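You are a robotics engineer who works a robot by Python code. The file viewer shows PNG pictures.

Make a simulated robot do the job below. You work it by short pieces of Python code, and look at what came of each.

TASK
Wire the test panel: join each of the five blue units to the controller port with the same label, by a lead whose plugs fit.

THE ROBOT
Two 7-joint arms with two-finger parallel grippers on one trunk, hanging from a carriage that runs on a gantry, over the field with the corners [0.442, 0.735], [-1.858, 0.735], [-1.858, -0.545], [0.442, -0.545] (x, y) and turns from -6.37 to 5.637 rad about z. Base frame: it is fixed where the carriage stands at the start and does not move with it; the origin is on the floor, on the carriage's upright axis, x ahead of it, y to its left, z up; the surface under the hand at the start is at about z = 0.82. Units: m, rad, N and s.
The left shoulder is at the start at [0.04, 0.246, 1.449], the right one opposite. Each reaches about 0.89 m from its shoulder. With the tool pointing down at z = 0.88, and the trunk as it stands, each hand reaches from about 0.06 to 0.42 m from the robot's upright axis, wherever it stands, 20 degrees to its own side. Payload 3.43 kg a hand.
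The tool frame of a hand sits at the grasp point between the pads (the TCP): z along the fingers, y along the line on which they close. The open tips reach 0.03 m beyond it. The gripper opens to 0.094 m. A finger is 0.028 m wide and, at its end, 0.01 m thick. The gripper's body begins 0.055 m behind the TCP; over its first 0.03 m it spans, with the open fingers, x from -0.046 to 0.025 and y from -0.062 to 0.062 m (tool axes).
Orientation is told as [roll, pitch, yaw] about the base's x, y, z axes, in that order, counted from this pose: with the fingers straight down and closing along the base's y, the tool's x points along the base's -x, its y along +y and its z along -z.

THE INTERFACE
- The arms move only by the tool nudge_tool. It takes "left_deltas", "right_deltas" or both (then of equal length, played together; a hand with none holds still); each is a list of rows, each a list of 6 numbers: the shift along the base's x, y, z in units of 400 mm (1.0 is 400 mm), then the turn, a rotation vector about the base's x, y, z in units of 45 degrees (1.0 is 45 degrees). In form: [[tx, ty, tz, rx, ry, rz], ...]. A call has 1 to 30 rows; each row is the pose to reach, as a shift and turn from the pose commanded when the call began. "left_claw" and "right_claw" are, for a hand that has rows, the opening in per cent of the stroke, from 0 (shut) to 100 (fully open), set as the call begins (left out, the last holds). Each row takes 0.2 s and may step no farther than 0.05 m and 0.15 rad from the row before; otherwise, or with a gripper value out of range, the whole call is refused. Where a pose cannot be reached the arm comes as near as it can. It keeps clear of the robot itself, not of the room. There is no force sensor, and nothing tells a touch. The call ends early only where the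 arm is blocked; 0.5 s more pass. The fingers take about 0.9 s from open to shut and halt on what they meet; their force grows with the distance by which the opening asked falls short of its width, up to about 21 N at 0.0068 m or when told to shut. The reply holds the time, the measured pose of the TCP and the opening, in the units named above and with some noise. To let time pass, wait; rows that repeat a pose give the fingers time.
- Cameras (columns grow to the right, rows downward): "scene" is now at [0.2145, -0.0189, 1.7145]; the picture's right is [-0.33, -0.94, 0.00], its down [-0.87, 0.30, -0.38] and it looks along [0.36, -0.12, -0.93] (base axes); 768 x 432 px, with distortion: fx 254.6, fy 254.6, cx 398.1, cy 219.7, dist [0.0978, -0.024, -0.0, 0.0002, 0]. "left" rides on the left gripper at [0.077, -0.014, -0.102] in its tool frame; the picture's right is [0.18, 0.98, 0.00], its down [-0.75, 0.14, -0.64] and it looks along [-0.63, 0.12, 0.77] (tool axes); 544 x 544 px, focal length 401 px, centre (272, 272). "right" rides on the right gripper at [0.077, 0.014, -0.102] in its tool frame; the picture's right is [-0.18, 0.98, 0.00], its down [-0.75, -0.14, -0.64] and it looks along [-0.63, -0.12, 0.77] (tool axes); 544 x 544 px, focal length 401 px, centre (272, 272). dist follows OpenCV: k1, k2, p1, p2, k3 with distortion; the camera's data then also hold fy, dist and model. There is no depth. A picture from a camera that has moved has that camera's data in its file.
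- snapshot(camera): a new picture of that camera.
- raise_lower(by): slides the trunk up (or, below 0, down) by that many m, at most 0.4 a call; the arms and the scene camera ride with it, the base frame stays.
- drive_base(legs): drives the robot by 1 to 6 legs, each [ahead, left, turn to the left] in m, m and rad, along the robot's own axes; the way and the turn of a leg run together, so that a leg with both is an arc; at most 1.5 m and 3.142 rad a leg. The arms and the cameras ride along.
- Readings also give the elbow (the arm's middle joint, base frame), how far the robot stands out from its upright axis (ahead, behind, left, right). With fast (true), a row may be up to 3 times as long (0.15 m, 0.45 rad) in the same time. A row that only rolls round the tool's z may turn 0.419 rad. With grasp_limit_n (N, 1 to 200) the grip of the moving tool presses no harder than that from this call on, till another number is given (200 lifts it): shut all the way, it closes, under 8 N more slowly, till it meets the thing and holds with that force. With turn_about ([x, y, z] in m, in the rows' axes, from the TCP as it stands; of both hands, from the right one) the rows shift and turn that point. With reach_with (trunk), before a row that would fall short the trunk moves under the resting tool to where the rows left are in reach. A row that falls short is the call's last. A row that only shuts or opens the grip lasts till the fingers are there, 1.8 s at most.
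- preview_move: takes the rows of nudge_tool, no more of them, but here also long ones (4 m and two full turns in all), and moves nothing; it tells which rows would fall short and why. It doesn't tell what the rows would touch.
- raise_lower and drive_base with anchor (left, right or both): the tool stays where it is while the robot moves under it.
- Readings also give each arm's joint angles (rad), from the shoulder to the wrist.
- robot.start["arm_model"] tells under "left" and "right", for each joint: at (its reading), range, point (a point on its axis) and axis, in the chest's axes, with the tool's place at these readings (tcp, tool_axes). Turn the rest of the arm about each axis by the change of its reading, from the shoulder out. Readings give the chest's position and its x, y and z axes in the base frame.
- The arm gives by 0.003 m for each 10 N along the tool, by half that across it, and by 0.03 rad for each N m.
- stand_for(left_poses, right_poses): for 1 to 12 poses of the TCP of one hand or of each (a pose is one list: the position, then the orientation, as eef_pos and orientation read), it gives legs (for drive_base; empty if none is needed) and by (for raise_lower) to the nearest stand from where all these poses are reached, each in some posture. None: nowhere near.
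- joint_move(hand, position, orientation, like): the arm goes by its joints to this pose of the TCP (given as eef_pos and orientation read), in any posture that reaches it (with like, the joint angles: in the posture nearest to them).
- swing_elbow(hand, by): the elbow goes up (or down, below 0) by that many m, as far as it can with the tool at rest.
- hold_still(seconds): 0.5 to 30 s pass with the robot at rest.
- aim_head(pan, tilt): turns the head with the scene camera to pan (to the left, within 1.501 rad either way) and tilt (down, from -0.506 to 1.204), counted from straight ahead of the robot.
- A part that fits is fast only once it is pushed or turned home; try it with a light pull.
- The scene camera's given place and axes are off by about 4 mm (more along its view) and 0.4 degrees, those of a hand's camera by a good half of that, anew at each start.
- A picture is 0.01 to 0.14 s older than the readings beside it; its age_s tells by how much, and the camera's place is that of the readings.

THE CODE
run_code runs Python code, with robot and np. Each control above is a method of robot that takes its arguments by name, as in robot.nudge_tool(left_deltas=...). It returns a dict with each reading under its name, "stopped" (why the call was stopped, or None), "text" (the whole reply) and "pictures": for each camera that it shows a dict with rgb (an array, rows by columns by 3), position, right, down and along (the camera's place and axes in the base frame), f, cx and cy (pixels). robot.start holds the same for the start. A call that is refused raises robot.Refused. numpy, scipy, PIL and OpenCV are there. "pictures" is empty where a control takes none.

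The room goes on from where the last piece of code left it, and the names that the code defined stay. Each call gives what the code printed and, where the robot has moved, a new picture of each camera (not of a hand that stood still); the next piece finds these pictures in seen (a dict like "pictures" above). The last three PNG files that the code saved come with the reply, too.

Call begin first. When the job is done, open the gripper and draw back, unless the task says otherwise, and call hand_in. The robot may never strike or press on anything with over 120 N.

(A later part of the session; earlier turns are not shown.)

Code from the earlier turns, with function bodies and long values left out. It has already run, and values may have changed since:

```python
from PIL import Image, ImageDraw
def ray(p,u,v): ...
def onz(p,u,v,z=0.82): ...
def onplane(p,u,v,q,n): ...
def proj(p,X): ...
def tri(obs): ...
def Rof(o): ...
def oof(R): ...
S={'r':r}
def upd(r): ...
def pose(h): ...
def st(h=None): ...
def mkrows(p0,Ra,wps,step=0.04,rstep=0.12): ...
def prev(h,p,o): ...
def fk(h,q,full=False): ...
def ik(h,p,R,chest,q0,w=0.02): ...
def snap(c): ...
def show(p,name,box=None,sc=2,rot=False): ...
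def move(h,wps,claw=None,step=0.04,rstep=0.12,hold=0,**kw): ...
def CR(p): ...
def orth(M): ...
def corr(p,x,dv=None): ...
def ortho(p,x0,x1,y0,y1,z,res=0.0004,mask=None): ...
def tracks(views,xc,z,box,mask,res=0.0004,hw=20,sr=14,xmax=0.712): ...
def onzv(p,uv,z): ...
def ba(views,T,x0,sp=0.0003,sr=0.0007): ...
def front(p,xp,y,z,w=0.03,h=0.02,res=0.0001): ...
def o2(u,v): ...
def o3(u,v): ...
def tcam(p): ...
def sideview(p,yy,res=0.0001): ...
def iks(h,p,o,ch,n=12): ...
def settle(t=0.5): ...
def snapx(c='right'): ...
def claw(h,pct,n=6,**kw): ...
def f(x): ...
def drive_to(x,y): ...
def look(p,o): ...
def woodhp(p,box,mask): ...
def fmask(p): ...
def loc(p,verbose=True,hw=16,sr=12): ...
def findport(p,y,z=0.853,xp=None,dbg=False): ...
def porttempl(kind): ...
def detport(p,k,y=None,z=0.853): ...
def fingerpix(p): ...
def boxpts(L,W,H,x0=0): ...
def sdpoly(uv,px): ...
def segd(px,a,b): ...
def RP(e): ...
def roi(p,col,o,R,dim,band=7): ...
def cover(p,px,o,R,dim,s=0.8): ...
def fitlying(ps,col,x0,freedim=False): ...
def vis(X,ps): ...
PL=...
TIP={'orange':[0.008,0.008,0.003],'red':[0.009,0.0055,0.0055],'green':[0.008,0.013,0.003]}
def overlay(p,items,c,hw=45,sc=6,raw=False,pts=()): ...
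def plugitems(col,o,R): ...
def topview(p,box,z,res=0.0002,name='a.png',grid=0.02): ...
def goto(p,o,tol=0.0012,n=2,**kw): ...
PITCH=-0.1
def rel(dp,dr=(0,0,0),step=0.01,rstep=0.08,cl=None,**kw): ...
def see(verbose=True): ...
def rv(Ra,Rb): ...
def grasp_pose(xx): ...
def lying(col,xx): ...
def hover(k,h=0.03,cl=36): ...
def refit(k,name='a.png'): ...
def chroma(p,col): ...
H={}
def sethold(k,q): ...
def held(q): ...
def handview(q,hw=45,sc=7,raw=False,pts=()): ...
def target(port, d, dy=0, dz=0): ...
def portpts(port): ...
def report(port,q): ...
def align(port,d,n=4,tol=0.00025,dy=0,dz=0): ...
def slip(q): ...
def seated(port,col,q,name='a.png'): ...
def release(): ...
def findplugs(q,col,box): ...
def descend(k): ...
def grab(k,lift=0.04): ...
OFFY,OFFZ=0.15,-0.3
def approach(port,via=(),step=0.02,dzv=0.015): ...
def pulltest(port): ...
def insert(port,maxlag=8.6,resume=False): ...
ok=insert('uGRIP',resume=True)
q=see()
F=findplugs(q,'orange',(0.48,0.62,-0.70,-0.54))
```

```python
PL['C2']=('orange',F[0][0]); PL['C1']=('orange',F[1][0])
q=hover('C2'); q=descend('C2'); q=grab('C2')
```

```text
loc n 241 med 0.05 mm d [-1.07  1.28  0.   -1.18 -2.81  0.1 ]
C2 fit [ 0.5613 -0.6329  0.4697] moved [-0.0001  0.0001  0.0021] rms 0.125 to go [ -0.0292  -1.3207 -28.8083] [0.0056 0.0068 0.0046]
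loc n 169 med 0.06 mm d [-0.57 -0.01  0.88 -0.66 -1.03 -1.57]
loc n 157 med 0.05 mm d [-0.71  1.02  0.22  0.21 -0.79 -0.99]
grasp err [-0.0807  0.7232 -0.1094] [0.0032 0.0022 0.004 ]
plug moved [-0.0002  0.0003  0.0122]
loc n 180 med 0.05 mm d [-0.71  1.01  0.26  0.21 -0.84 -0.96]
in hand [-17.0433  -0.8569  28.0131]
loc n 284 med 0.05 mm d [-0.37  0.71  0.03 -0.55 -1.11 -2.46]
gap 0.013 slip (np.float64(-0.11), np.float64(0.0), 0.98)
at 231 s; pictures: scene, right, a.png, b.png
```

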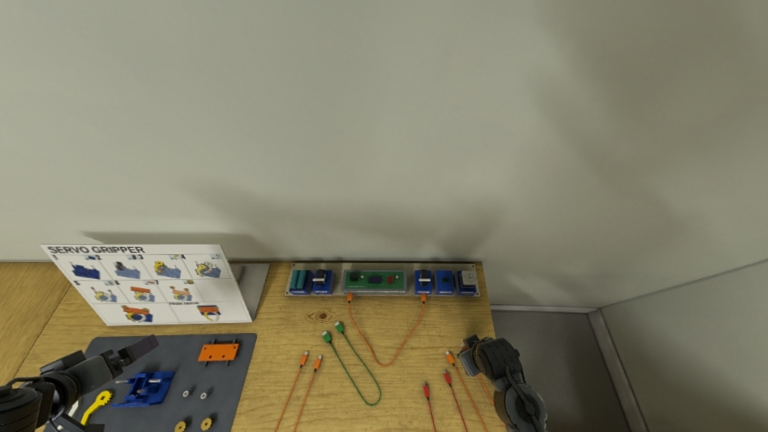

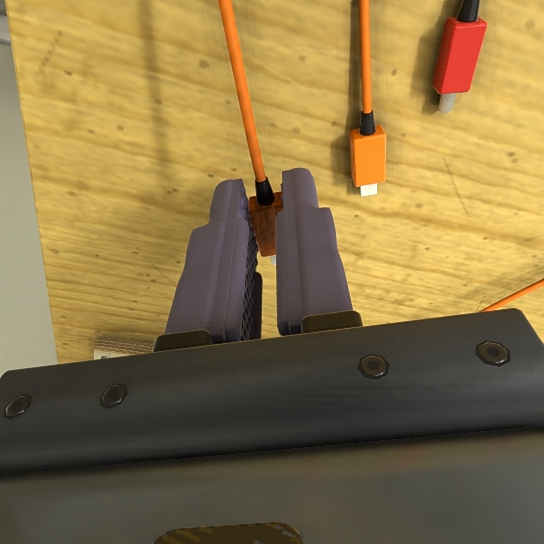

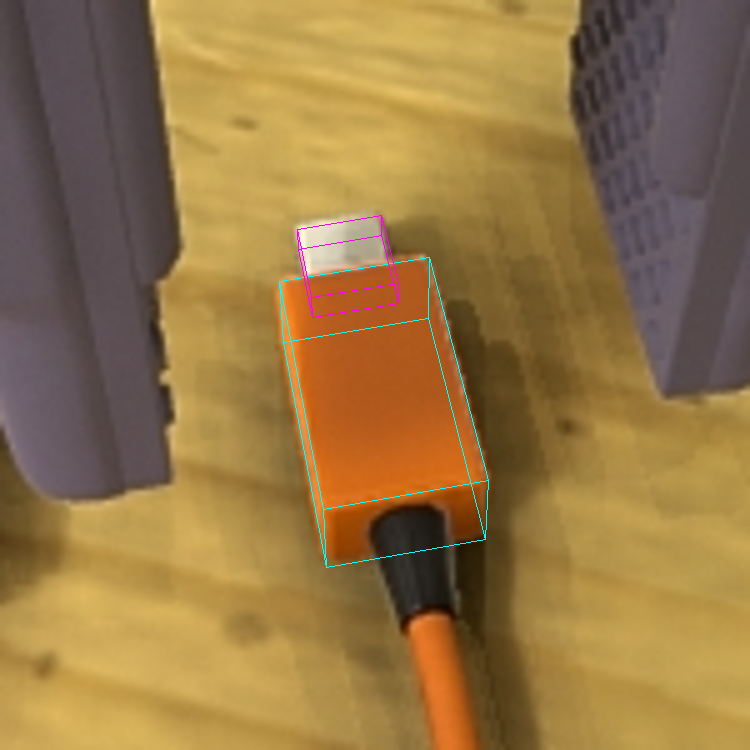

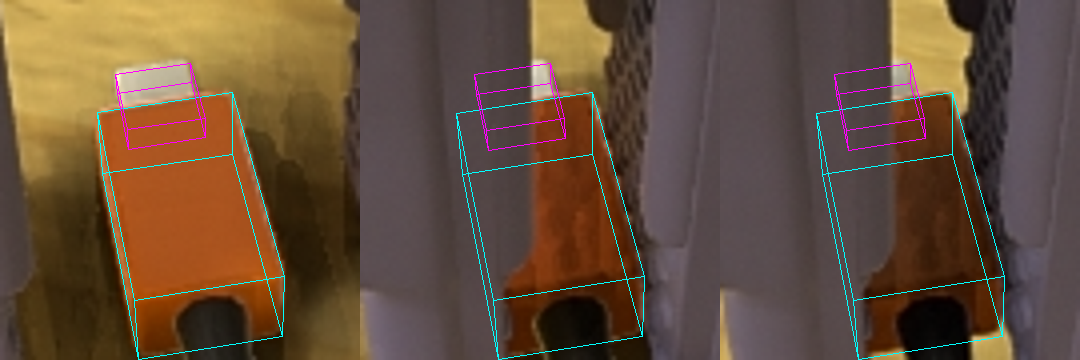

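```python
OFFY,OFFZ=0.2,-0.35
def plugin(port,via=(),**kw):
    q=approach(port,via,**kw); ok=insert(port)
    if ok and pulltest(port):
        q=release(); seated(port,H['col'],q,'b.png'); return True
    return False
print(plugin('uHOME',via=[([0.63,-0.635,0.893],[0,PITCH,0.1])]))
```

```text
loc n 145 med 0.04 mm d [-0.61  0.   -0.7  -1.22 -0.58 -1.66]
tip-port mm [-8.06 -0.95  1.05] rot [-0.001  0.001  0.002] gap 0.013
slip (np.float64(-0.11), np.float64(0.0), 0.95)
tip-port mm [-1.97  0.86 -0.19] rot [-0.001  0.001  0.002] gap 0.013
tip-port mm [-3.11 -0.19 -0.21] rot [-0.001  0.     0.002] gap 0.013
tip-port mm [-3.11 -0.19 -0.21] rot [-0.001  0.     0.002] gap 0.013
cmd -1.1 tip-port mm [-1.46 -0.12 -1.2 ] rot [-0.     0.     0.002] gap 0.013
cmd -0.1 tip-port mm [-0.67 -0.13 -0.36] rot [-0.001  0.002  0.002] gap 0.013
cmd 1.9 tip-port mm [ 0.9  -0.07 -0.36] rot [-0.001  0.003  0.002] gap 0.013
cmd 3.9 tip-port mm [ 1.33 -0.04 -0.39] rot [-0.001  0.006  0.002] gap 0.013
cmd 5.9 tip-port mm [ 2.52  0.04 -0.37] rot [-0.001  0.007  0.002] gap 0.013
cmd 7.9 tip-port mm [ 3.3   0.1  -0.37] rot [-0.002  0.009  0.003] gap 0.013
cmd 9.9 tip-port mm [ 5.97  0.14 -0.33] rot [-0.001  0.008  0.003] gap 0.013
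cmd 11.9 tip-port mm [ 7.6   0.21 -0.37] rot [-0.001  0.009  0.003] gap 0.013
cmd 13.9 tip-port mm [ 7.63  0.22 -0.41] rot [-0.002  0.013  0.002] gap 0.013
HOME 7.521467361147614
pull tip-port mm [ 7.68  0.22 -0.36] rot [-0.    -0.001  0.002] gap 0.013
loc n 160 med 0.04 mm d [-0.99  0.36 -0.59 -1.09 -0.38  0.24]
True
at 254 s; pictures: scene, right, a.png, b.png
```

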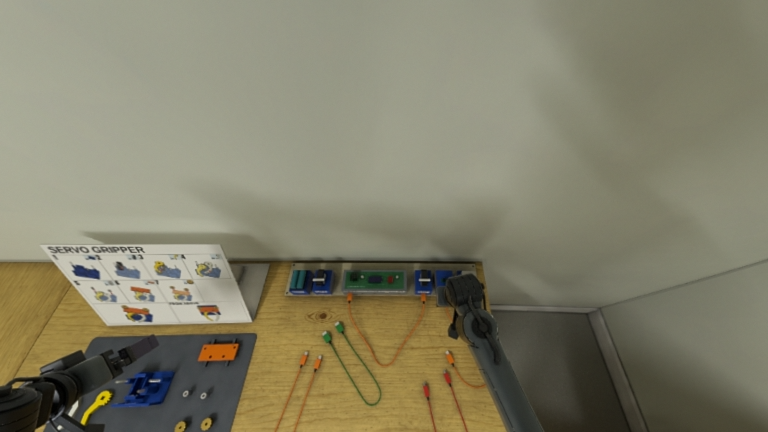

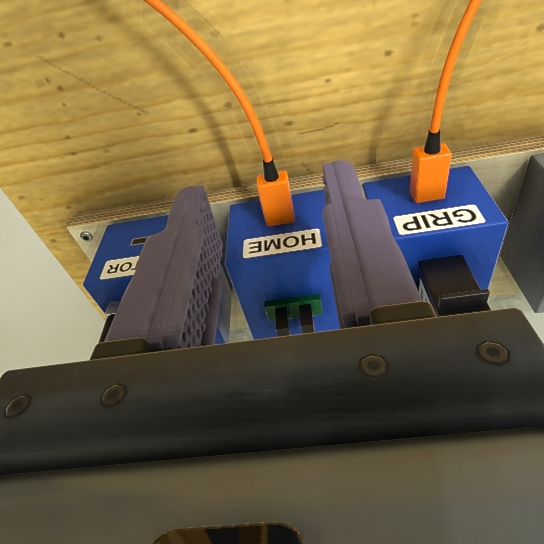

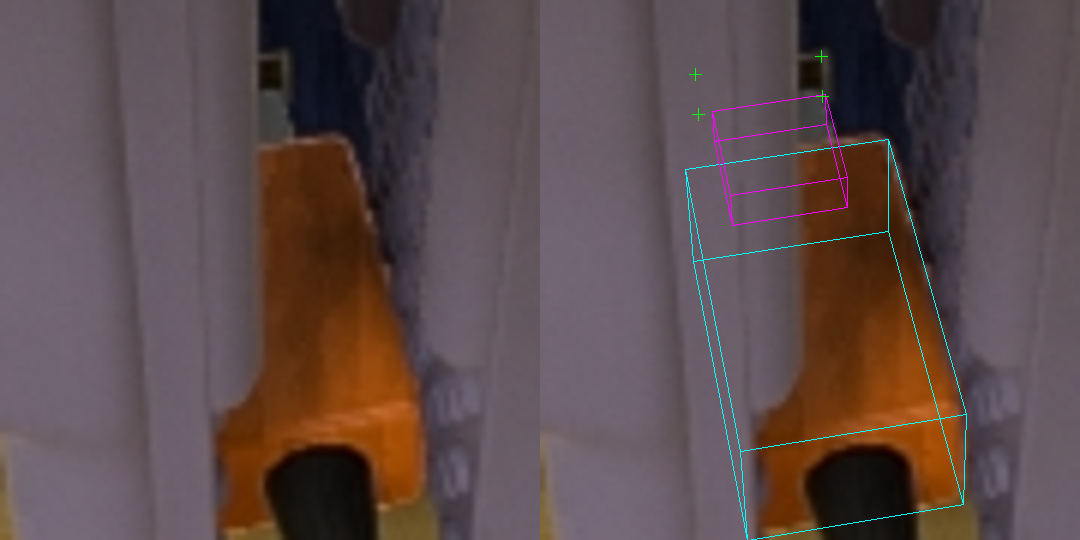

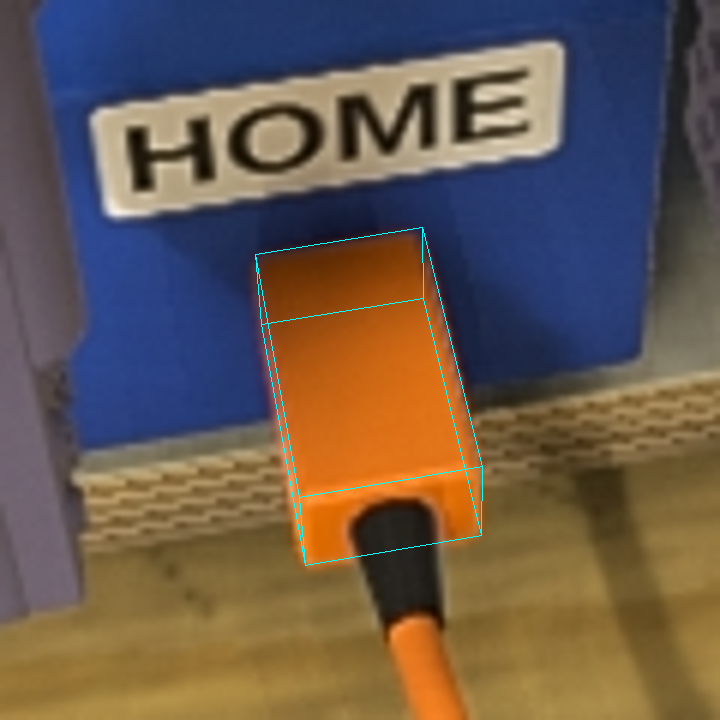

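```python
move('right',[([0.62,-0.6,0.95],[0,PITCH,0.2]),([0.52,-0.62,0.93],[0,PITCH,0.4])],claw=80); settle(); q=see()
F=findplugs(q,'orange',(0.48,0.62,-0.70,-0.54))
```

```text
loc n 405 med 0.05 mm d [-0.42  1.66  0.76  0.12 -1.06 -0.86]
orange [ 0.5417 -0.5939  0.4128] rms 0.17 dark 43
orange [ 0.4949 -0.5803  0.4232] rms 0.31 dark 99
at 256 s; pictures: scene, right
```

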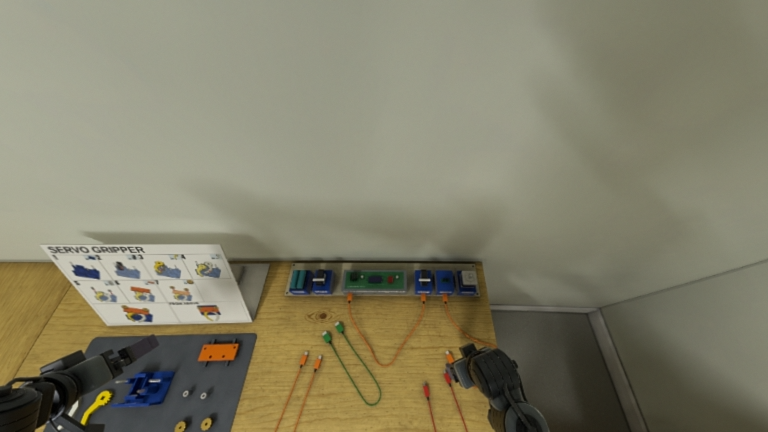

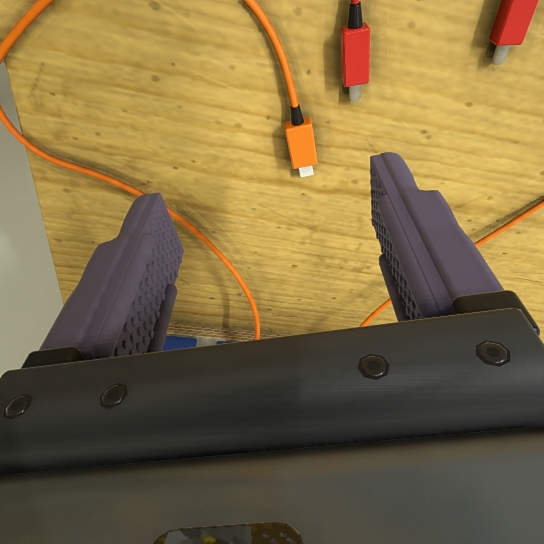

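```python
PL['C1']=('orange',F[0][0])
q=hover('C1',cl=32); claw('right',26); q=see(); q=descend('C1'); q=grab('C1')
```

```text
loc n 251 med 0.04 mm d [ 0.47  0.42 -0.84  0.02  0.05 -1.2 ]
C1 fit [ 0.5419 -0.5936  0.4081] moved [ 0.0002  0.0003 -0.0047] rms 0.121 to go [ -0.4268  -0.1227 -30.8022] [ 0.0023  0.0015 -0.0073]
loc n 247 med 0.05 mm d [ 0.46  0.44 -0.85  0.02  0.1  -1.23]
loc n 139 med 0.05 mm d [ 0.18 -0.59 -0.4  -0.66 -0.79 -1.39]
loc n 121 med 0.06 mm d [ 0.38  0.87  0.75  0.88  0.78 -1.83]
grasp err [-0.1429  0.5474 -0.3567] [-0.0019 -0.0008 -0.0015]
plug moved [-0.0003  0.0007  0.0325]
loc n 116 med 0.06 mm d [ 0.43  0.8   0.73  0.92  0.66 -1.82]
in hand [-17.389    0.0458  27.8502]
loc n 268 med 0.05 mm d [-1.    0.97  0.25  0.51  0.93 -0.45]
gap 0.013 slip (np.float64(-0.11), np.float64(0.0), 0.99)
at 267 s; pictures: scene, right, a.png, b.png
```

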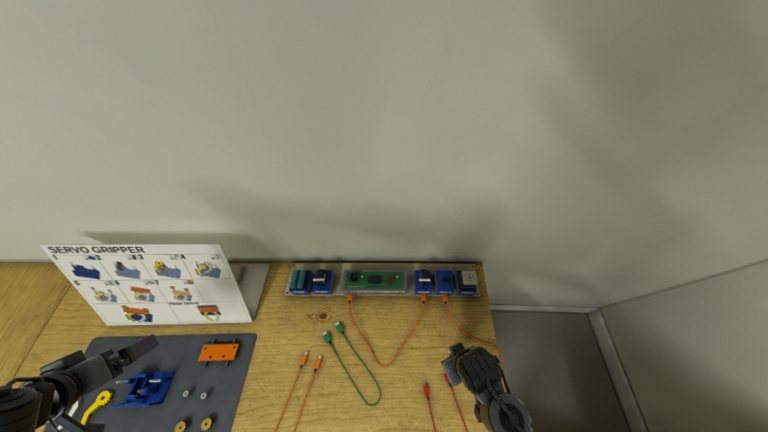

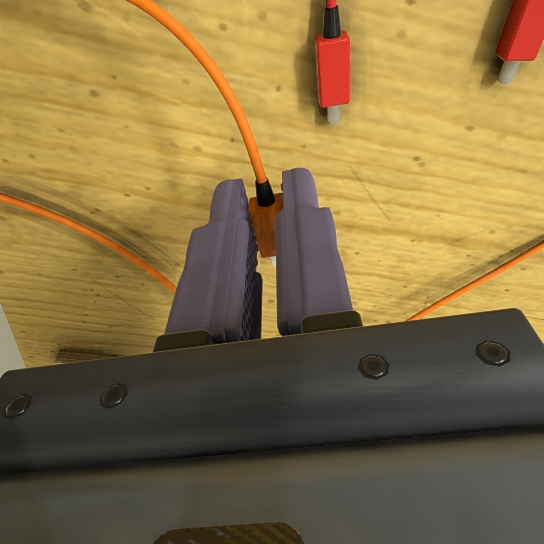

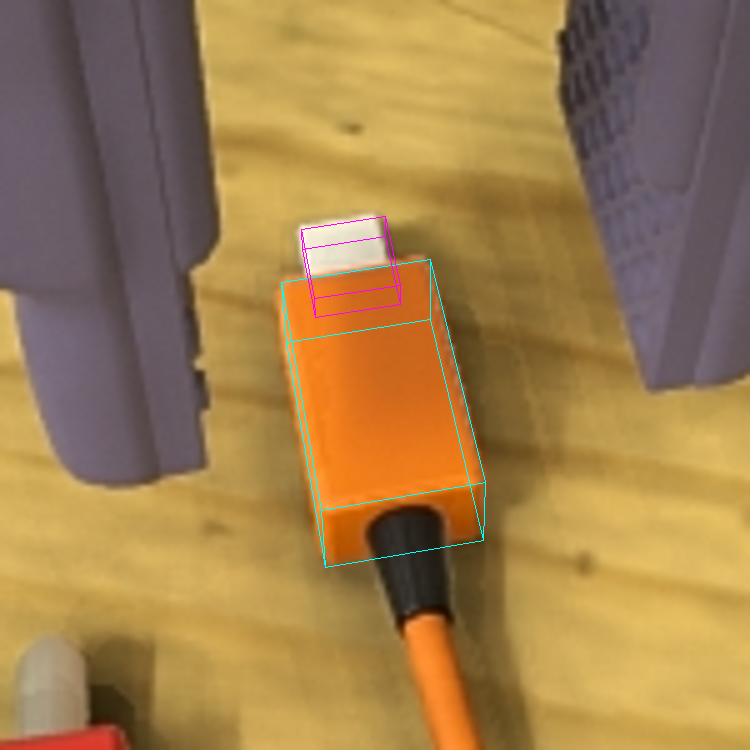

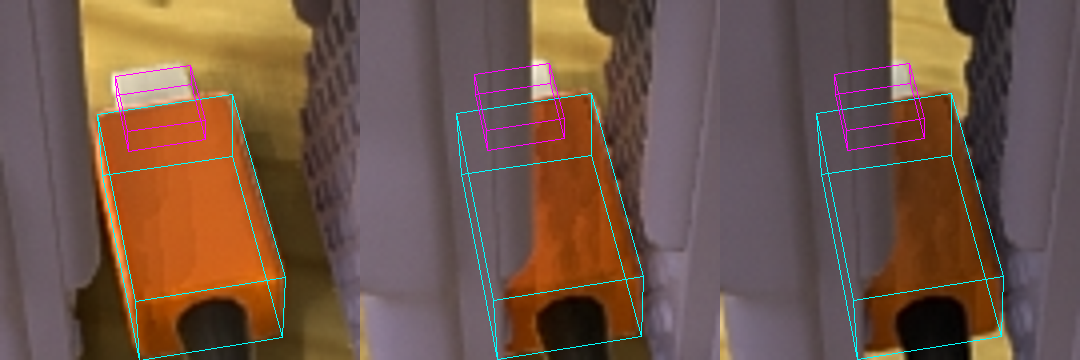

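```python
move('right',[([0.56,-0.59,0.94],[0,PITCH,0.35]),([0.63,-0.53,0.95],[0,PITCH,0.15])],step=0.02); settle()
drive_to(0.28,-0.31); st('right')
q=approach('cHOME',via=[([0.655,-0.365,0.92],[0,PITCH,0])])
```

```text
right [0.6303, -0.392, 0.9484] [0.004, -0.094, 0.156] gap 0.013 q [-0.124, 0.126, -0.539, 1.958, 0.068, -1.7, 0.339] el [0.307, -0.5837, 1.0903]
t 271.6 base [0.2809, -0.3088, 0.008] chest [0.2802, -0.312, 1.4298]
loc n 124 med 0.04 mm d [ 0.88  0.33 -0.27  0.01 -0.2  -0.89]
tip-port mm [-7.89 -0.48  0.47] rot [0.003 0.    0.002] gap 0.013
slip (np.float64(-0.11), np.float64(0.0), 0.98)
tip-port mm [-2.96  0.49 -0.73] rot [0.003 0.001 0.002] gap 0.013
at 276 s; pictures: scene, right, left, a.png
```

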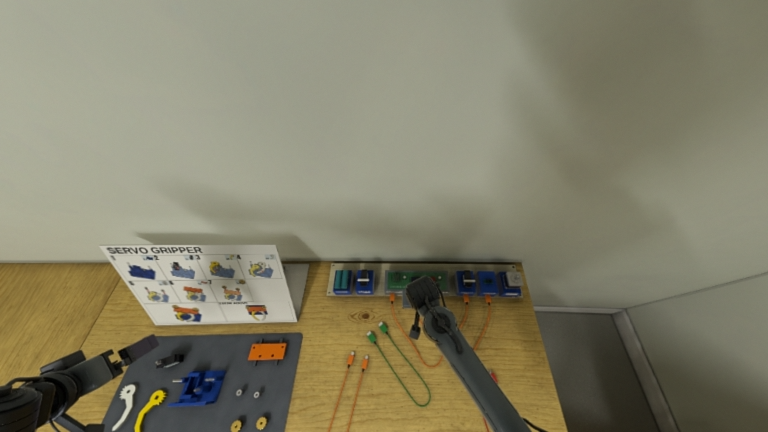

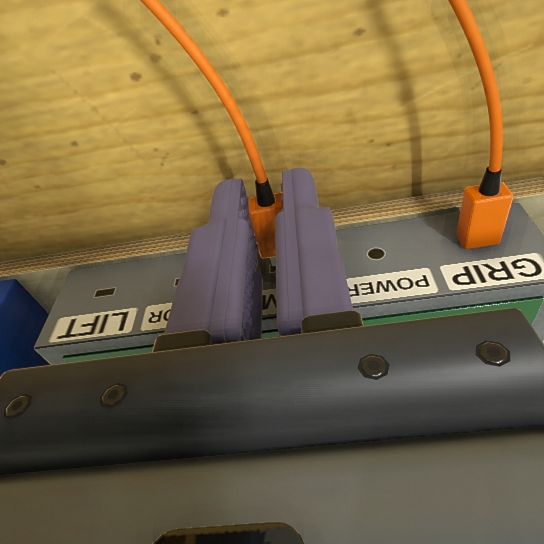

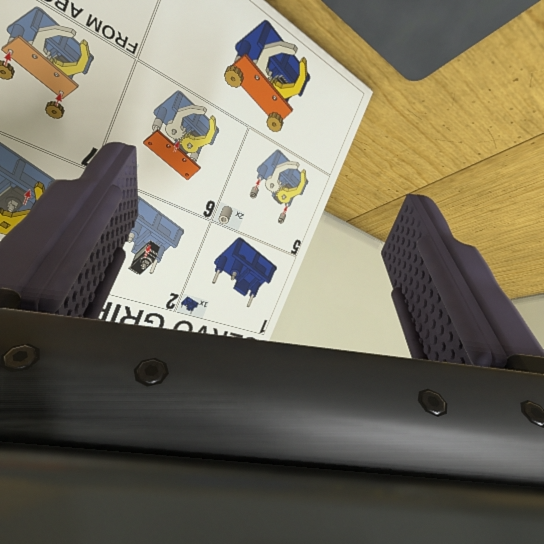

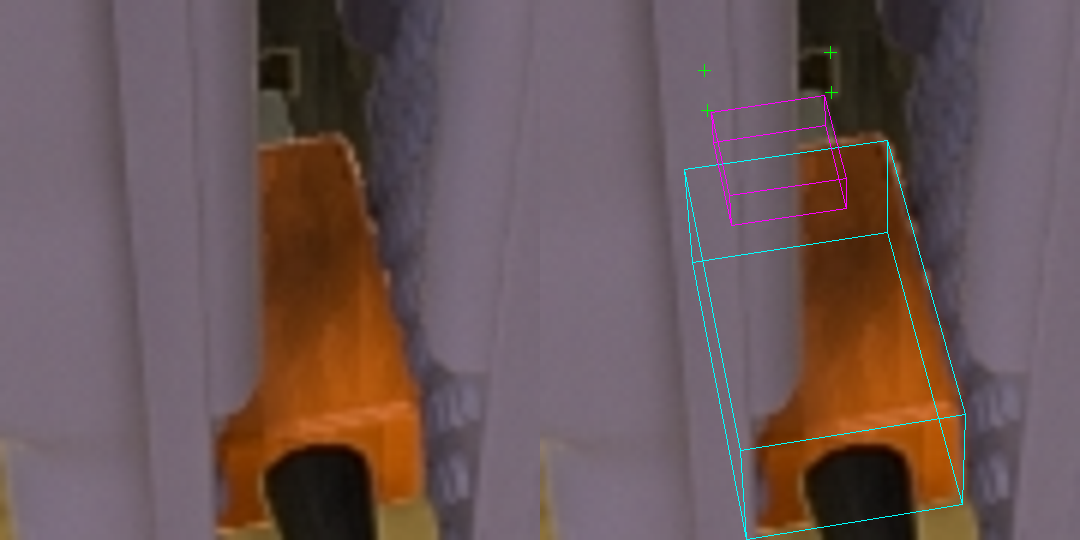

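```python
def finish(port,**kw):
    ok=insert(port,**kw)
    if ok and pulltest(port):
        q=release(); seated(port,H['col'],q,'b.png'); return True
    return False
if finish('cHOME'):
    move('right',[([0.64,-0.40,0.96],[0,PITCH,0]),([0.58,-0.62,1.0],[0,-0.3,0])],claw=80); settle()
    show(snapx('scene'),'a.png',(300,240,600,432),4)
```

```text
tip-port mm [-2.96  0.49 -0.73] rot [0.003 0.001 0.002] gap 0.013
cmd -1.0 tip-port mm [-1.52 -0.26  0.12] rot [0.003 0.    0.002] gap 0.013
cmd 1.0 tip-port mm [ 0.45 -0.35 -0.53] rot [0.002 0.002 0.002] gap 0.013
cmd 3.0 tip-port mm [ 1.26 -0.35 -0.54] rot [0.002 0.003 0.002] gap 0.013
cmd 4.0 tip-port mm [ 1.49 -0.36 -0.55] rot [0.002 0.004 0.003] gap 0.013
cmd 5.0 tip-port mm [ 2.43 -0.18 -0.53] rot [-0.     0.005  0.001] gap 0.013
cmd 7.0 tip-port mm [ 3.12 -0.16 -0.53] rot [0.001 0.007 0.003] gap 0.013
cmd 9.0 tip-port mm [ 5.76  0.21 -0.58] rot [0.    0.007 0.002] gap 0.013
cmd 11.0 tip-port mm [ 7.51  0.19 -0.63] rot [0.001 0.008 0.002] gap 0.013
cmd 13.0 tip-port mm [ 7.86  0.22 -0.68] rot [0.    0.009 0.001] gap 0.013
cmd 15.0 tip-port mm [ 7.87  0.22 -0.7 ] rot [-0.001  0.014  0.002] gap 0.013
HOME 7.757397710580093
pull tip-port mm [ 7.84  0.22 -0.56] rot [ 0.003 -0.003  0.001] gap 0.013
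loc n 151 med 0.04 mm d [-0.91 -0.47 -0.36  0.29  0.02  2.23]
at 298 s; pictures: scene, right, b.png, a.png
```

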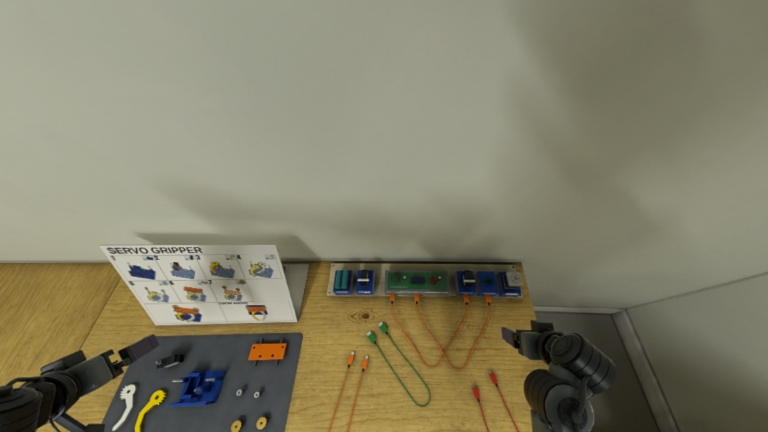

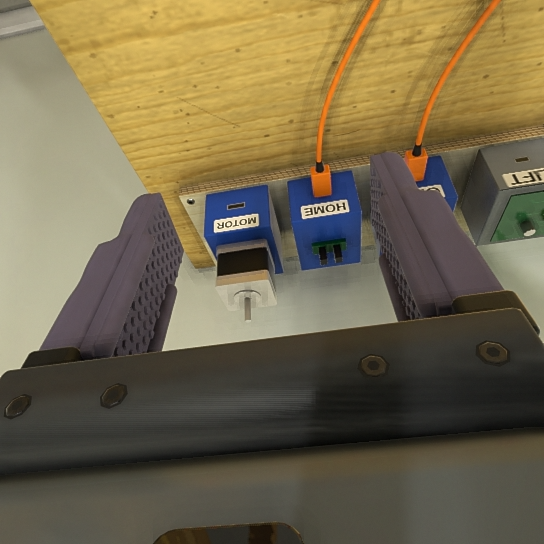

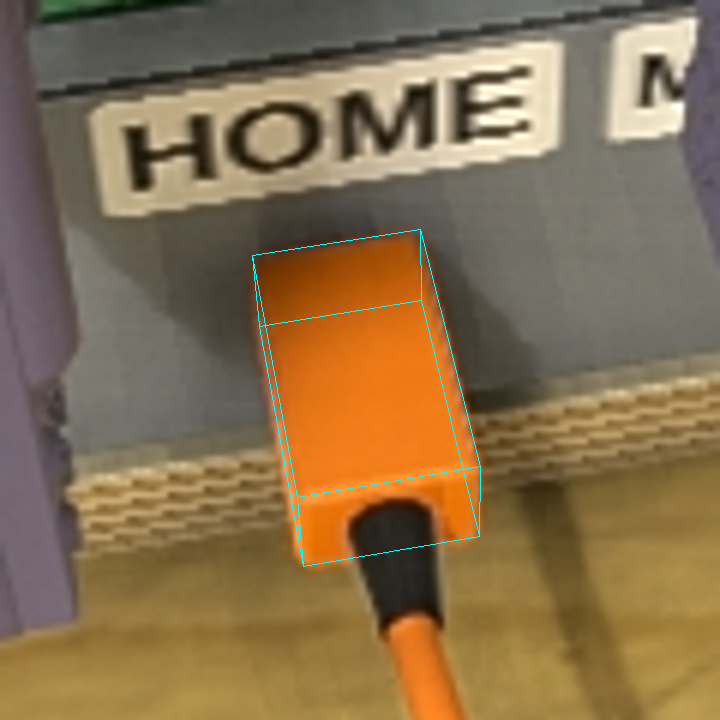

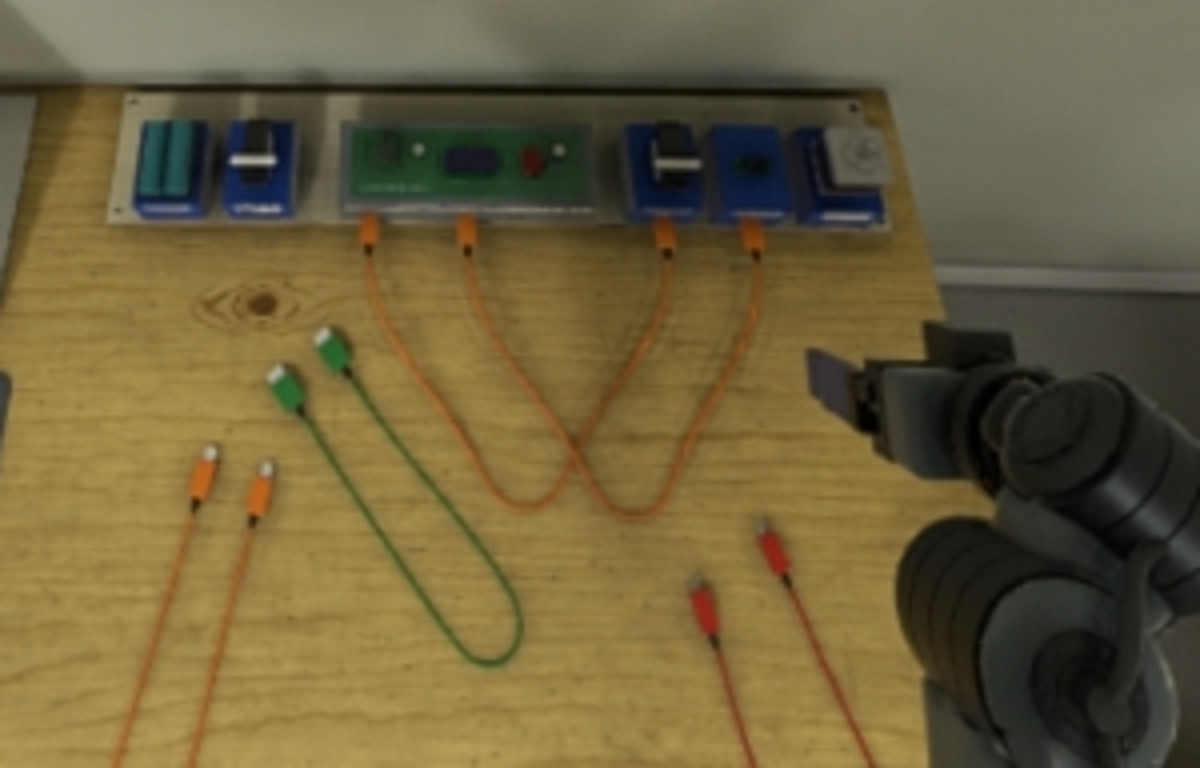

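```python
move('right',[([0.58,-0.45,0.97],[0,-0.2,0.2])]); settle()
drive_to(0.28,-0.15)
move('right',[([0.60,-0.255,0.91],[0,PITCH,0.68])]); settle(); q=see()
F=findplugs(q,'green',(0.53,0.68,-0.32,-0.17))
PL['G2']=('green',min(F,key=lambda f:f[0][1])[0]); PL['G1']=('green',max(F,key=lambda f:f[0][1])[0])
q=hover('G2',cl=36); q=descend('G2'); q=grab('G2')
```

```text
loc n 293 med 0.04 mm d [-0.36 -0.39 -0.01  0.68  0.88 -0.18]
green [ 0.6196 -0.252   0.668 ] rms 0.07 dark 39
green [ 0.5928 -0.2168  0.6699] rms 0.08 dark 36
loc n 231 med 0.04 mm d [ 0.    0.33  0.31 -0.76 -0.29 -0.7 ]
G2 fit [ 0.6195 -0.252   0.6697] moved [-0.0001  0.0001  0.0016] rms 0.072 to go [  0.7016  -0.3462 -28.5532] [-0.0002 -0.0017  0.0021]
loc n 159 med 0.04 mm d [-1.04 -0.78  0.37  1.6   0.53 -0.6 ]
loc n 136 med 0.04 mm d [ 0.03  0.68  0.21 -0.03 -0.17 -0.64]
grasp err [ 0.096  -0.3167 -0.4208] [-0.0007  0.0022 -0.0024]
plug moved [ 0.0001 -0.0001 -0.0047]
loc n 135 med 0.04 mm d [ 0.06  0.68  0.27 -0.12  0.08 -0.7 ]
in hand [-17.4645   0.3583  27.8262]
loc n 261 med 0.04 mm d [-0.71  0.02  0.23 -0.87  1.49 -1.05]
gap 0.0173 slip (np.float64(0.0), np.float64(-0.25), 0.98)
at 313 s; pictures: scene, right, left, a.png, b.png
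```

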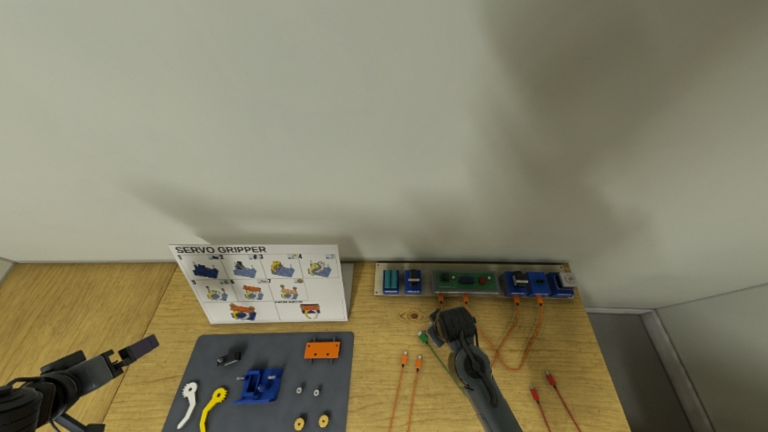

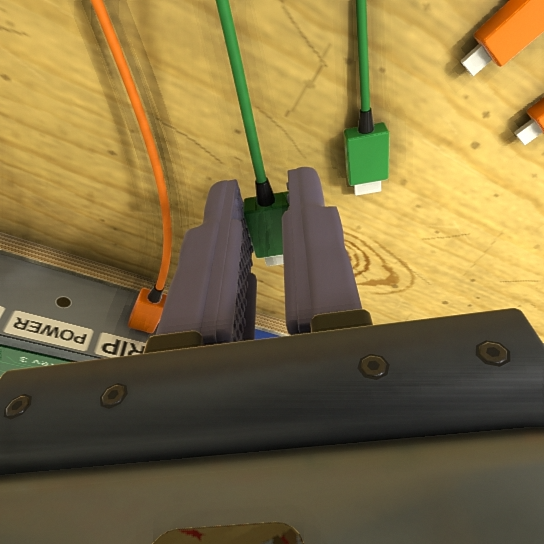

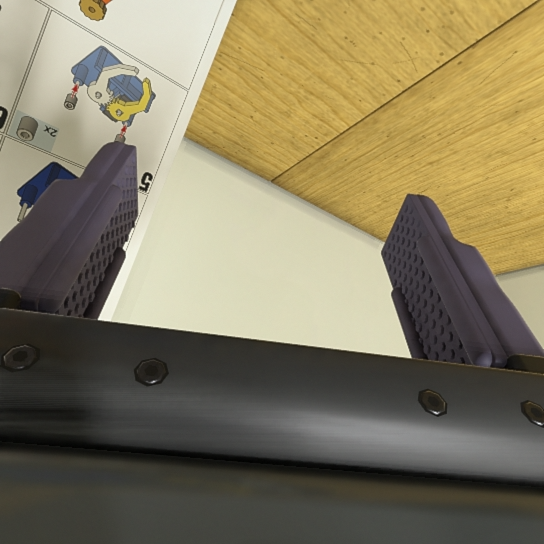

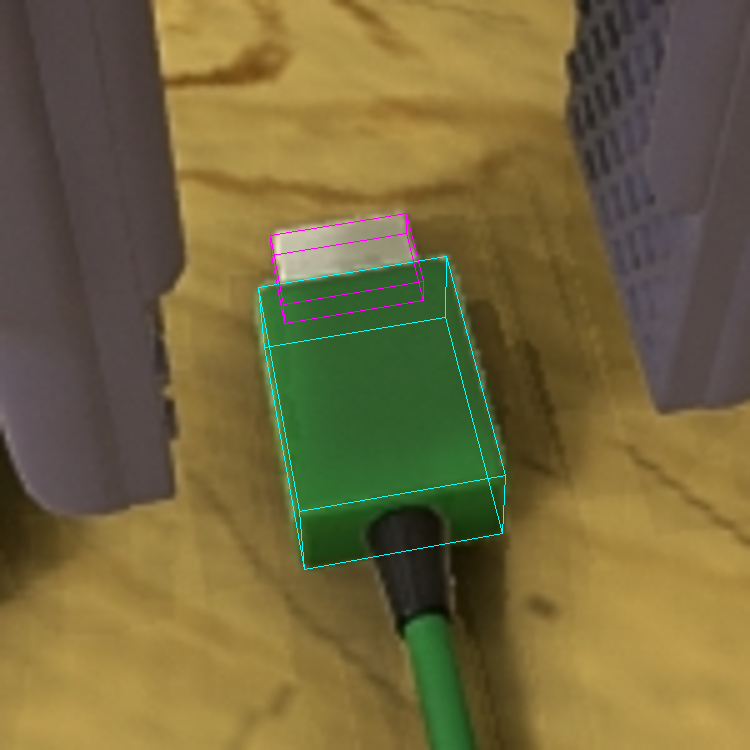

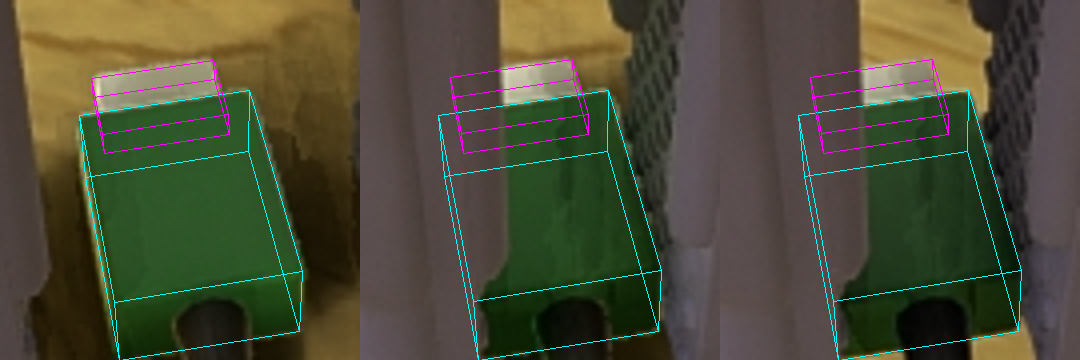

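```python
move('right',[([0.58,-0.29,0.95],[0,PITCH,0.45]),([0.55,-0.33,0.98],[0,PITCH,0.1])],step=0.02); settle()
drive_to(0.28,-0.30); st('right'); show(snapx('scene'),'a.png',(300,240,600,432),3)
drive_to(0.28,-0.42); st('right'); show(snapx('scene'),'b.png',(250,240,550,432),3)
```

```text
right [0.5516, -0.4793, 0.9789] [0.006, -0.103, 0.101] gap 0.0173 q [-0.405, 0.347, -0.473, 2.299, 0.463, -1.702, 0.023] el [0.222, -0.6504, 1.123]
t 317.4 base [0.28, -0.3035, 0.007] chest [0.2801, -0.3022, 1.4312]
right [0.5502, -0.5948, 0.9798] [0.006, -0.099, 0.101] gap 0.0173 q [-0.405, 0.347, -0.473, 2.299, 0.463, -1.702, 0.023] el [0.2221, -0.7635, 1.1237]
t 319.3 base [0.2795, -0.4149, 0.003] chest [0.2796, -0.4149, 1.4299]
at 319 s; pictures: scene, right, left, a.png, b.png
```

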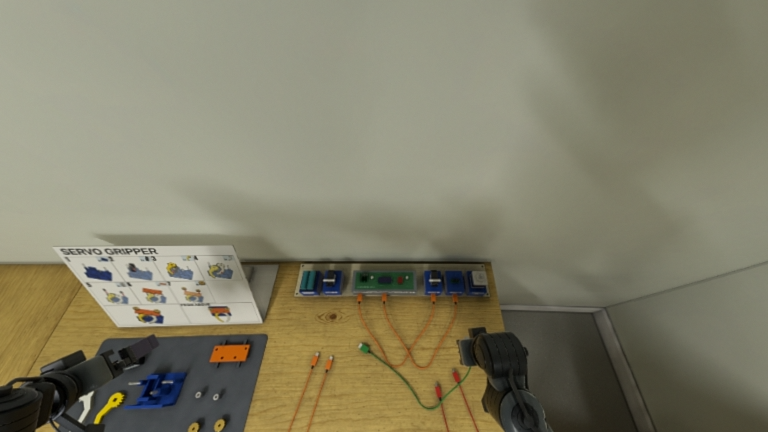

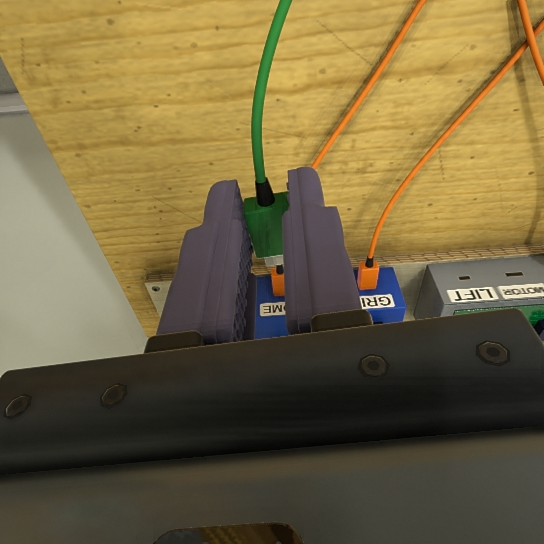

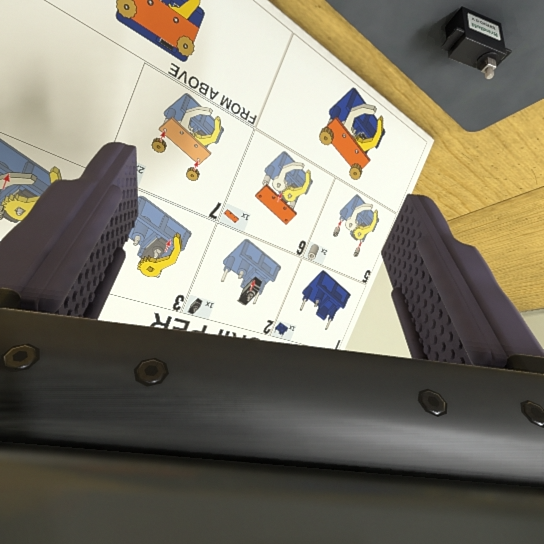

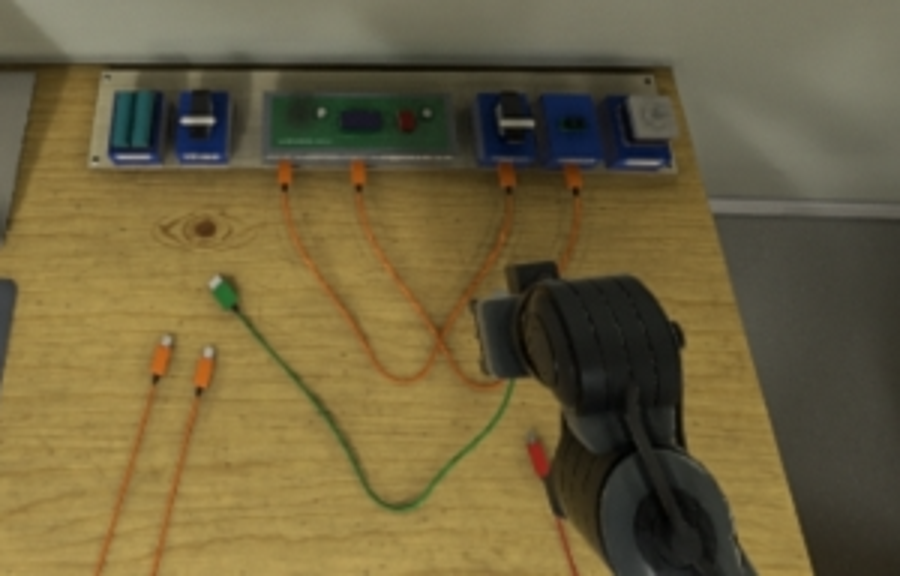

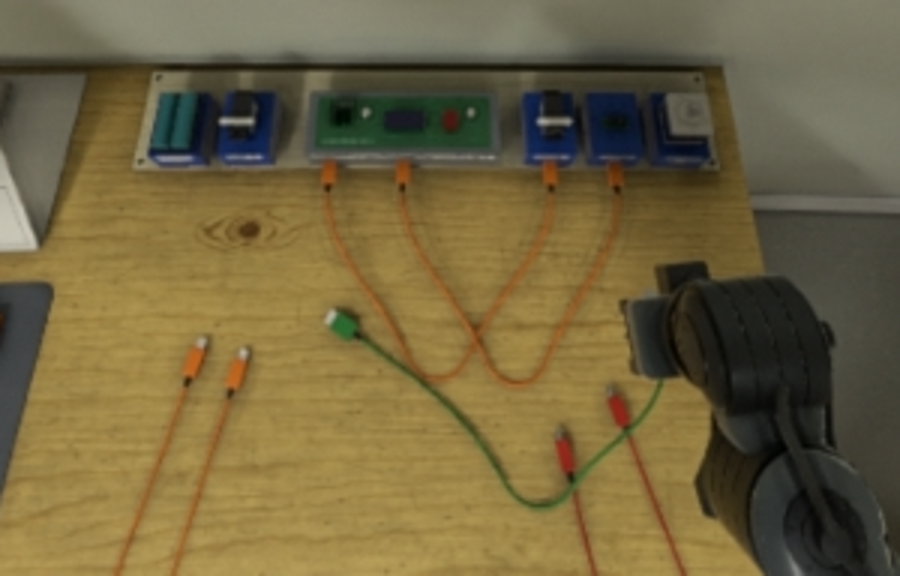

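```python
move('right',[([0.61,-0.61,0.97],[0,PITCH,0])],step=0.02); settle()
drive_to(0.28,-0.46)
q=approach('uMOTOR',via=[([0.645,-0.665,0.92],[0,PITCH,0])],dzv=0.008); st('right')
show(snapx('scene'),'b.png',(250,240,550,432),3)
```

```text
loc n 123 med 0.04 mm d [ 0.17  0.96  0.33  0.2   0.53 -1.04]
tip-port mm [-7.13 -0.65 -0.06] rot [ 0.004 -0.004 -0.005] gap 0.0173
slip (np.float64(0.0), np.float64(-0.25), 0.98)
tip-port mm [-3.21  0.34 -0.2 ] rot [ 0.004 -0.003 -0.005] gap 0.0173
right [0.6805, -0.6644, 0.8789] [0.003, -0.102, -0.005] gap 0.0173 q [-0.134, 0.009, -0.188, 1.73, 0.412, -1.487, -0.215] el [0.3062, -0.699, 1.0918]
t 327.0 base [0.2782, -0.4564, 0.002] chest [0.2791, -0.4604, 1.43]
at 327 s; pictures: scene, right, left, a.png, b.png
```

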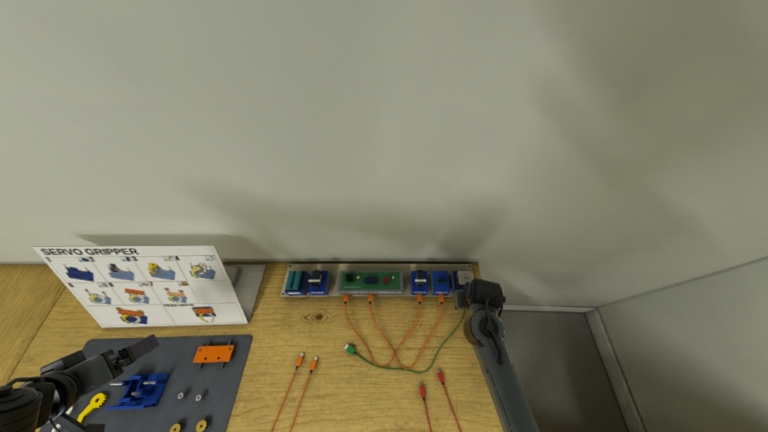

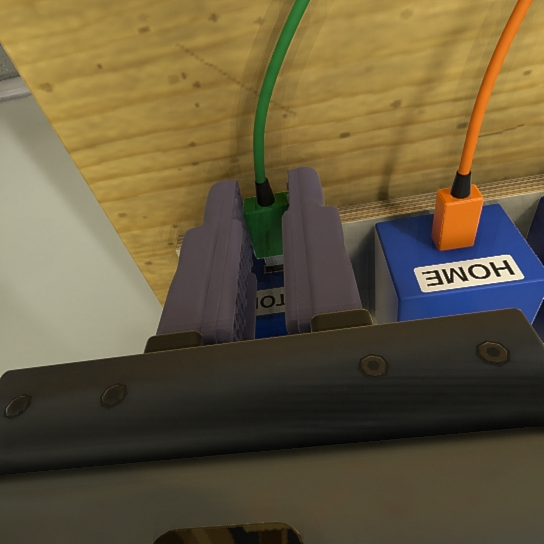

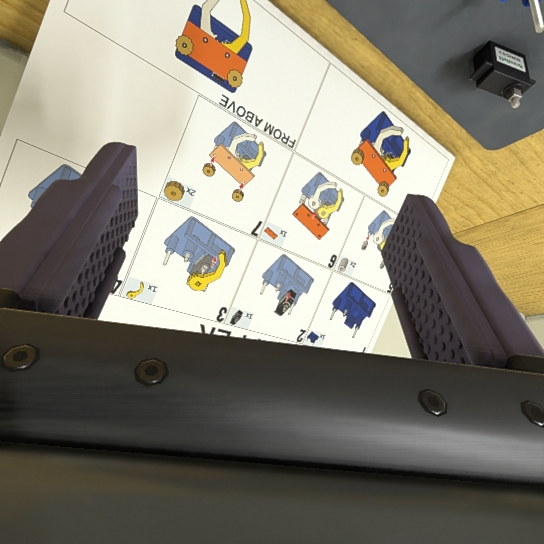

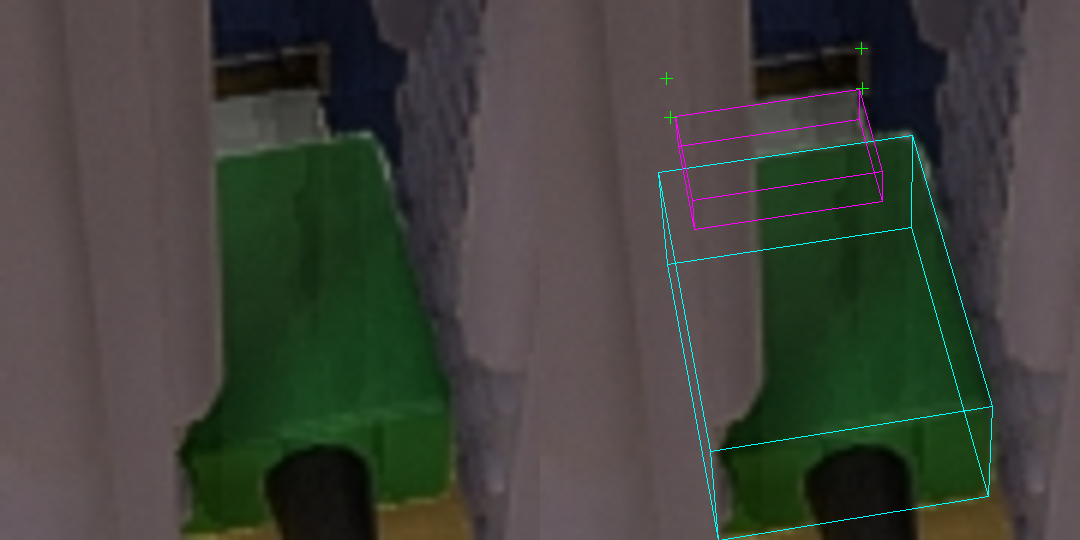

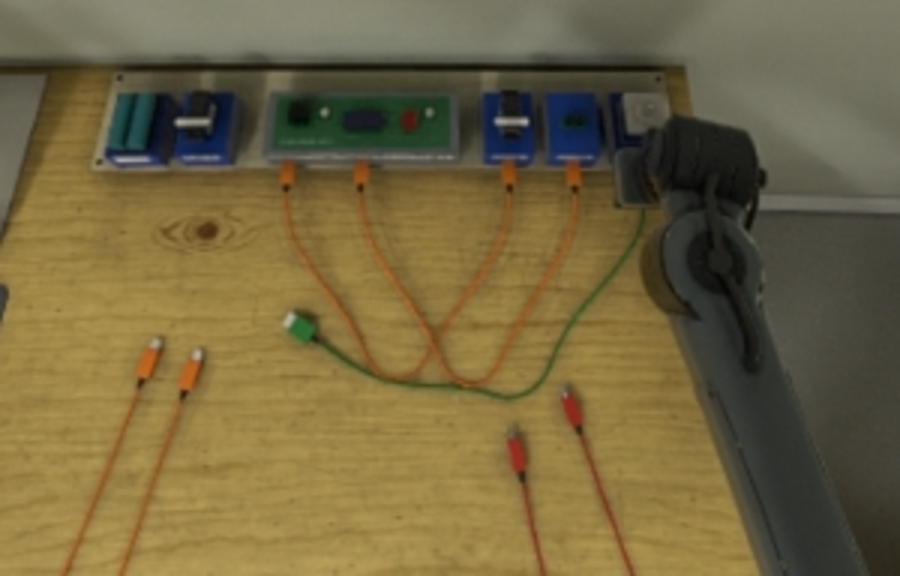

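```python
print(finish('uMOTOR'))
```

```text
tip-port mm [-3.21  0.34 -0.2 ] rot [ 0.004 -0.003 -0.005] gap 0.0173
cmd -1.2 tip-port mm [-1.06  0.46 -0.16] rot [ 0.004 -0.004 -0.005] gap 0.0173
cmd 0.8 tip-port mm [-0.07  0.45 -0.19] rot [ 0.003 -0.004 -0.005] gap 0.0173
cmd 2.8 tip-port mm [ 1.18  0.44 -0.19] rot [ 0.005 -0.002 -0.004] gap 0.0173
cmd 4.8 tip-port mm [ 1.83  0.44 -0.2 ] rot [ 0.004 -0.    -0.005] gap 0.0173
cmd 6.8 tip-port mm [ 2.97  0.2  -0.24] rot [ 0.004  0.003 -0.005] gap 0.0173
cmd 8.8 tip-port mm [ 3.84  0.2  -0.31] rot [ 0.003  0.005 -0.005] gap 0.0173
cmd 10.8 tip-port mm [ 7.2   0.18 -0.29] rot [ 0.004  0.004 -0.004] gap 0.0173
cmd 12.8 tip-port mm [ 7.87  0.18 -0.31] rot [ 0.004  0.007 -0.004] gap 0.0173
cmd 14.8 tip-port mm [ 7.87  0.17 -0.32] rot [ 0.004  0.01  -0.004] gap 0.0173
HOME 7.8715141730817395
pull tip-port mm [ 7.88  0.17 -0.21] rot [ 0.002 -0.003 -0.004] gap 0.0173
loc n 126 med 0.03 mm d [-0.32  0.23  1.65  0.08  0.54 -0.15]
True
at 345 s; pictures: scene, right, b.png
```

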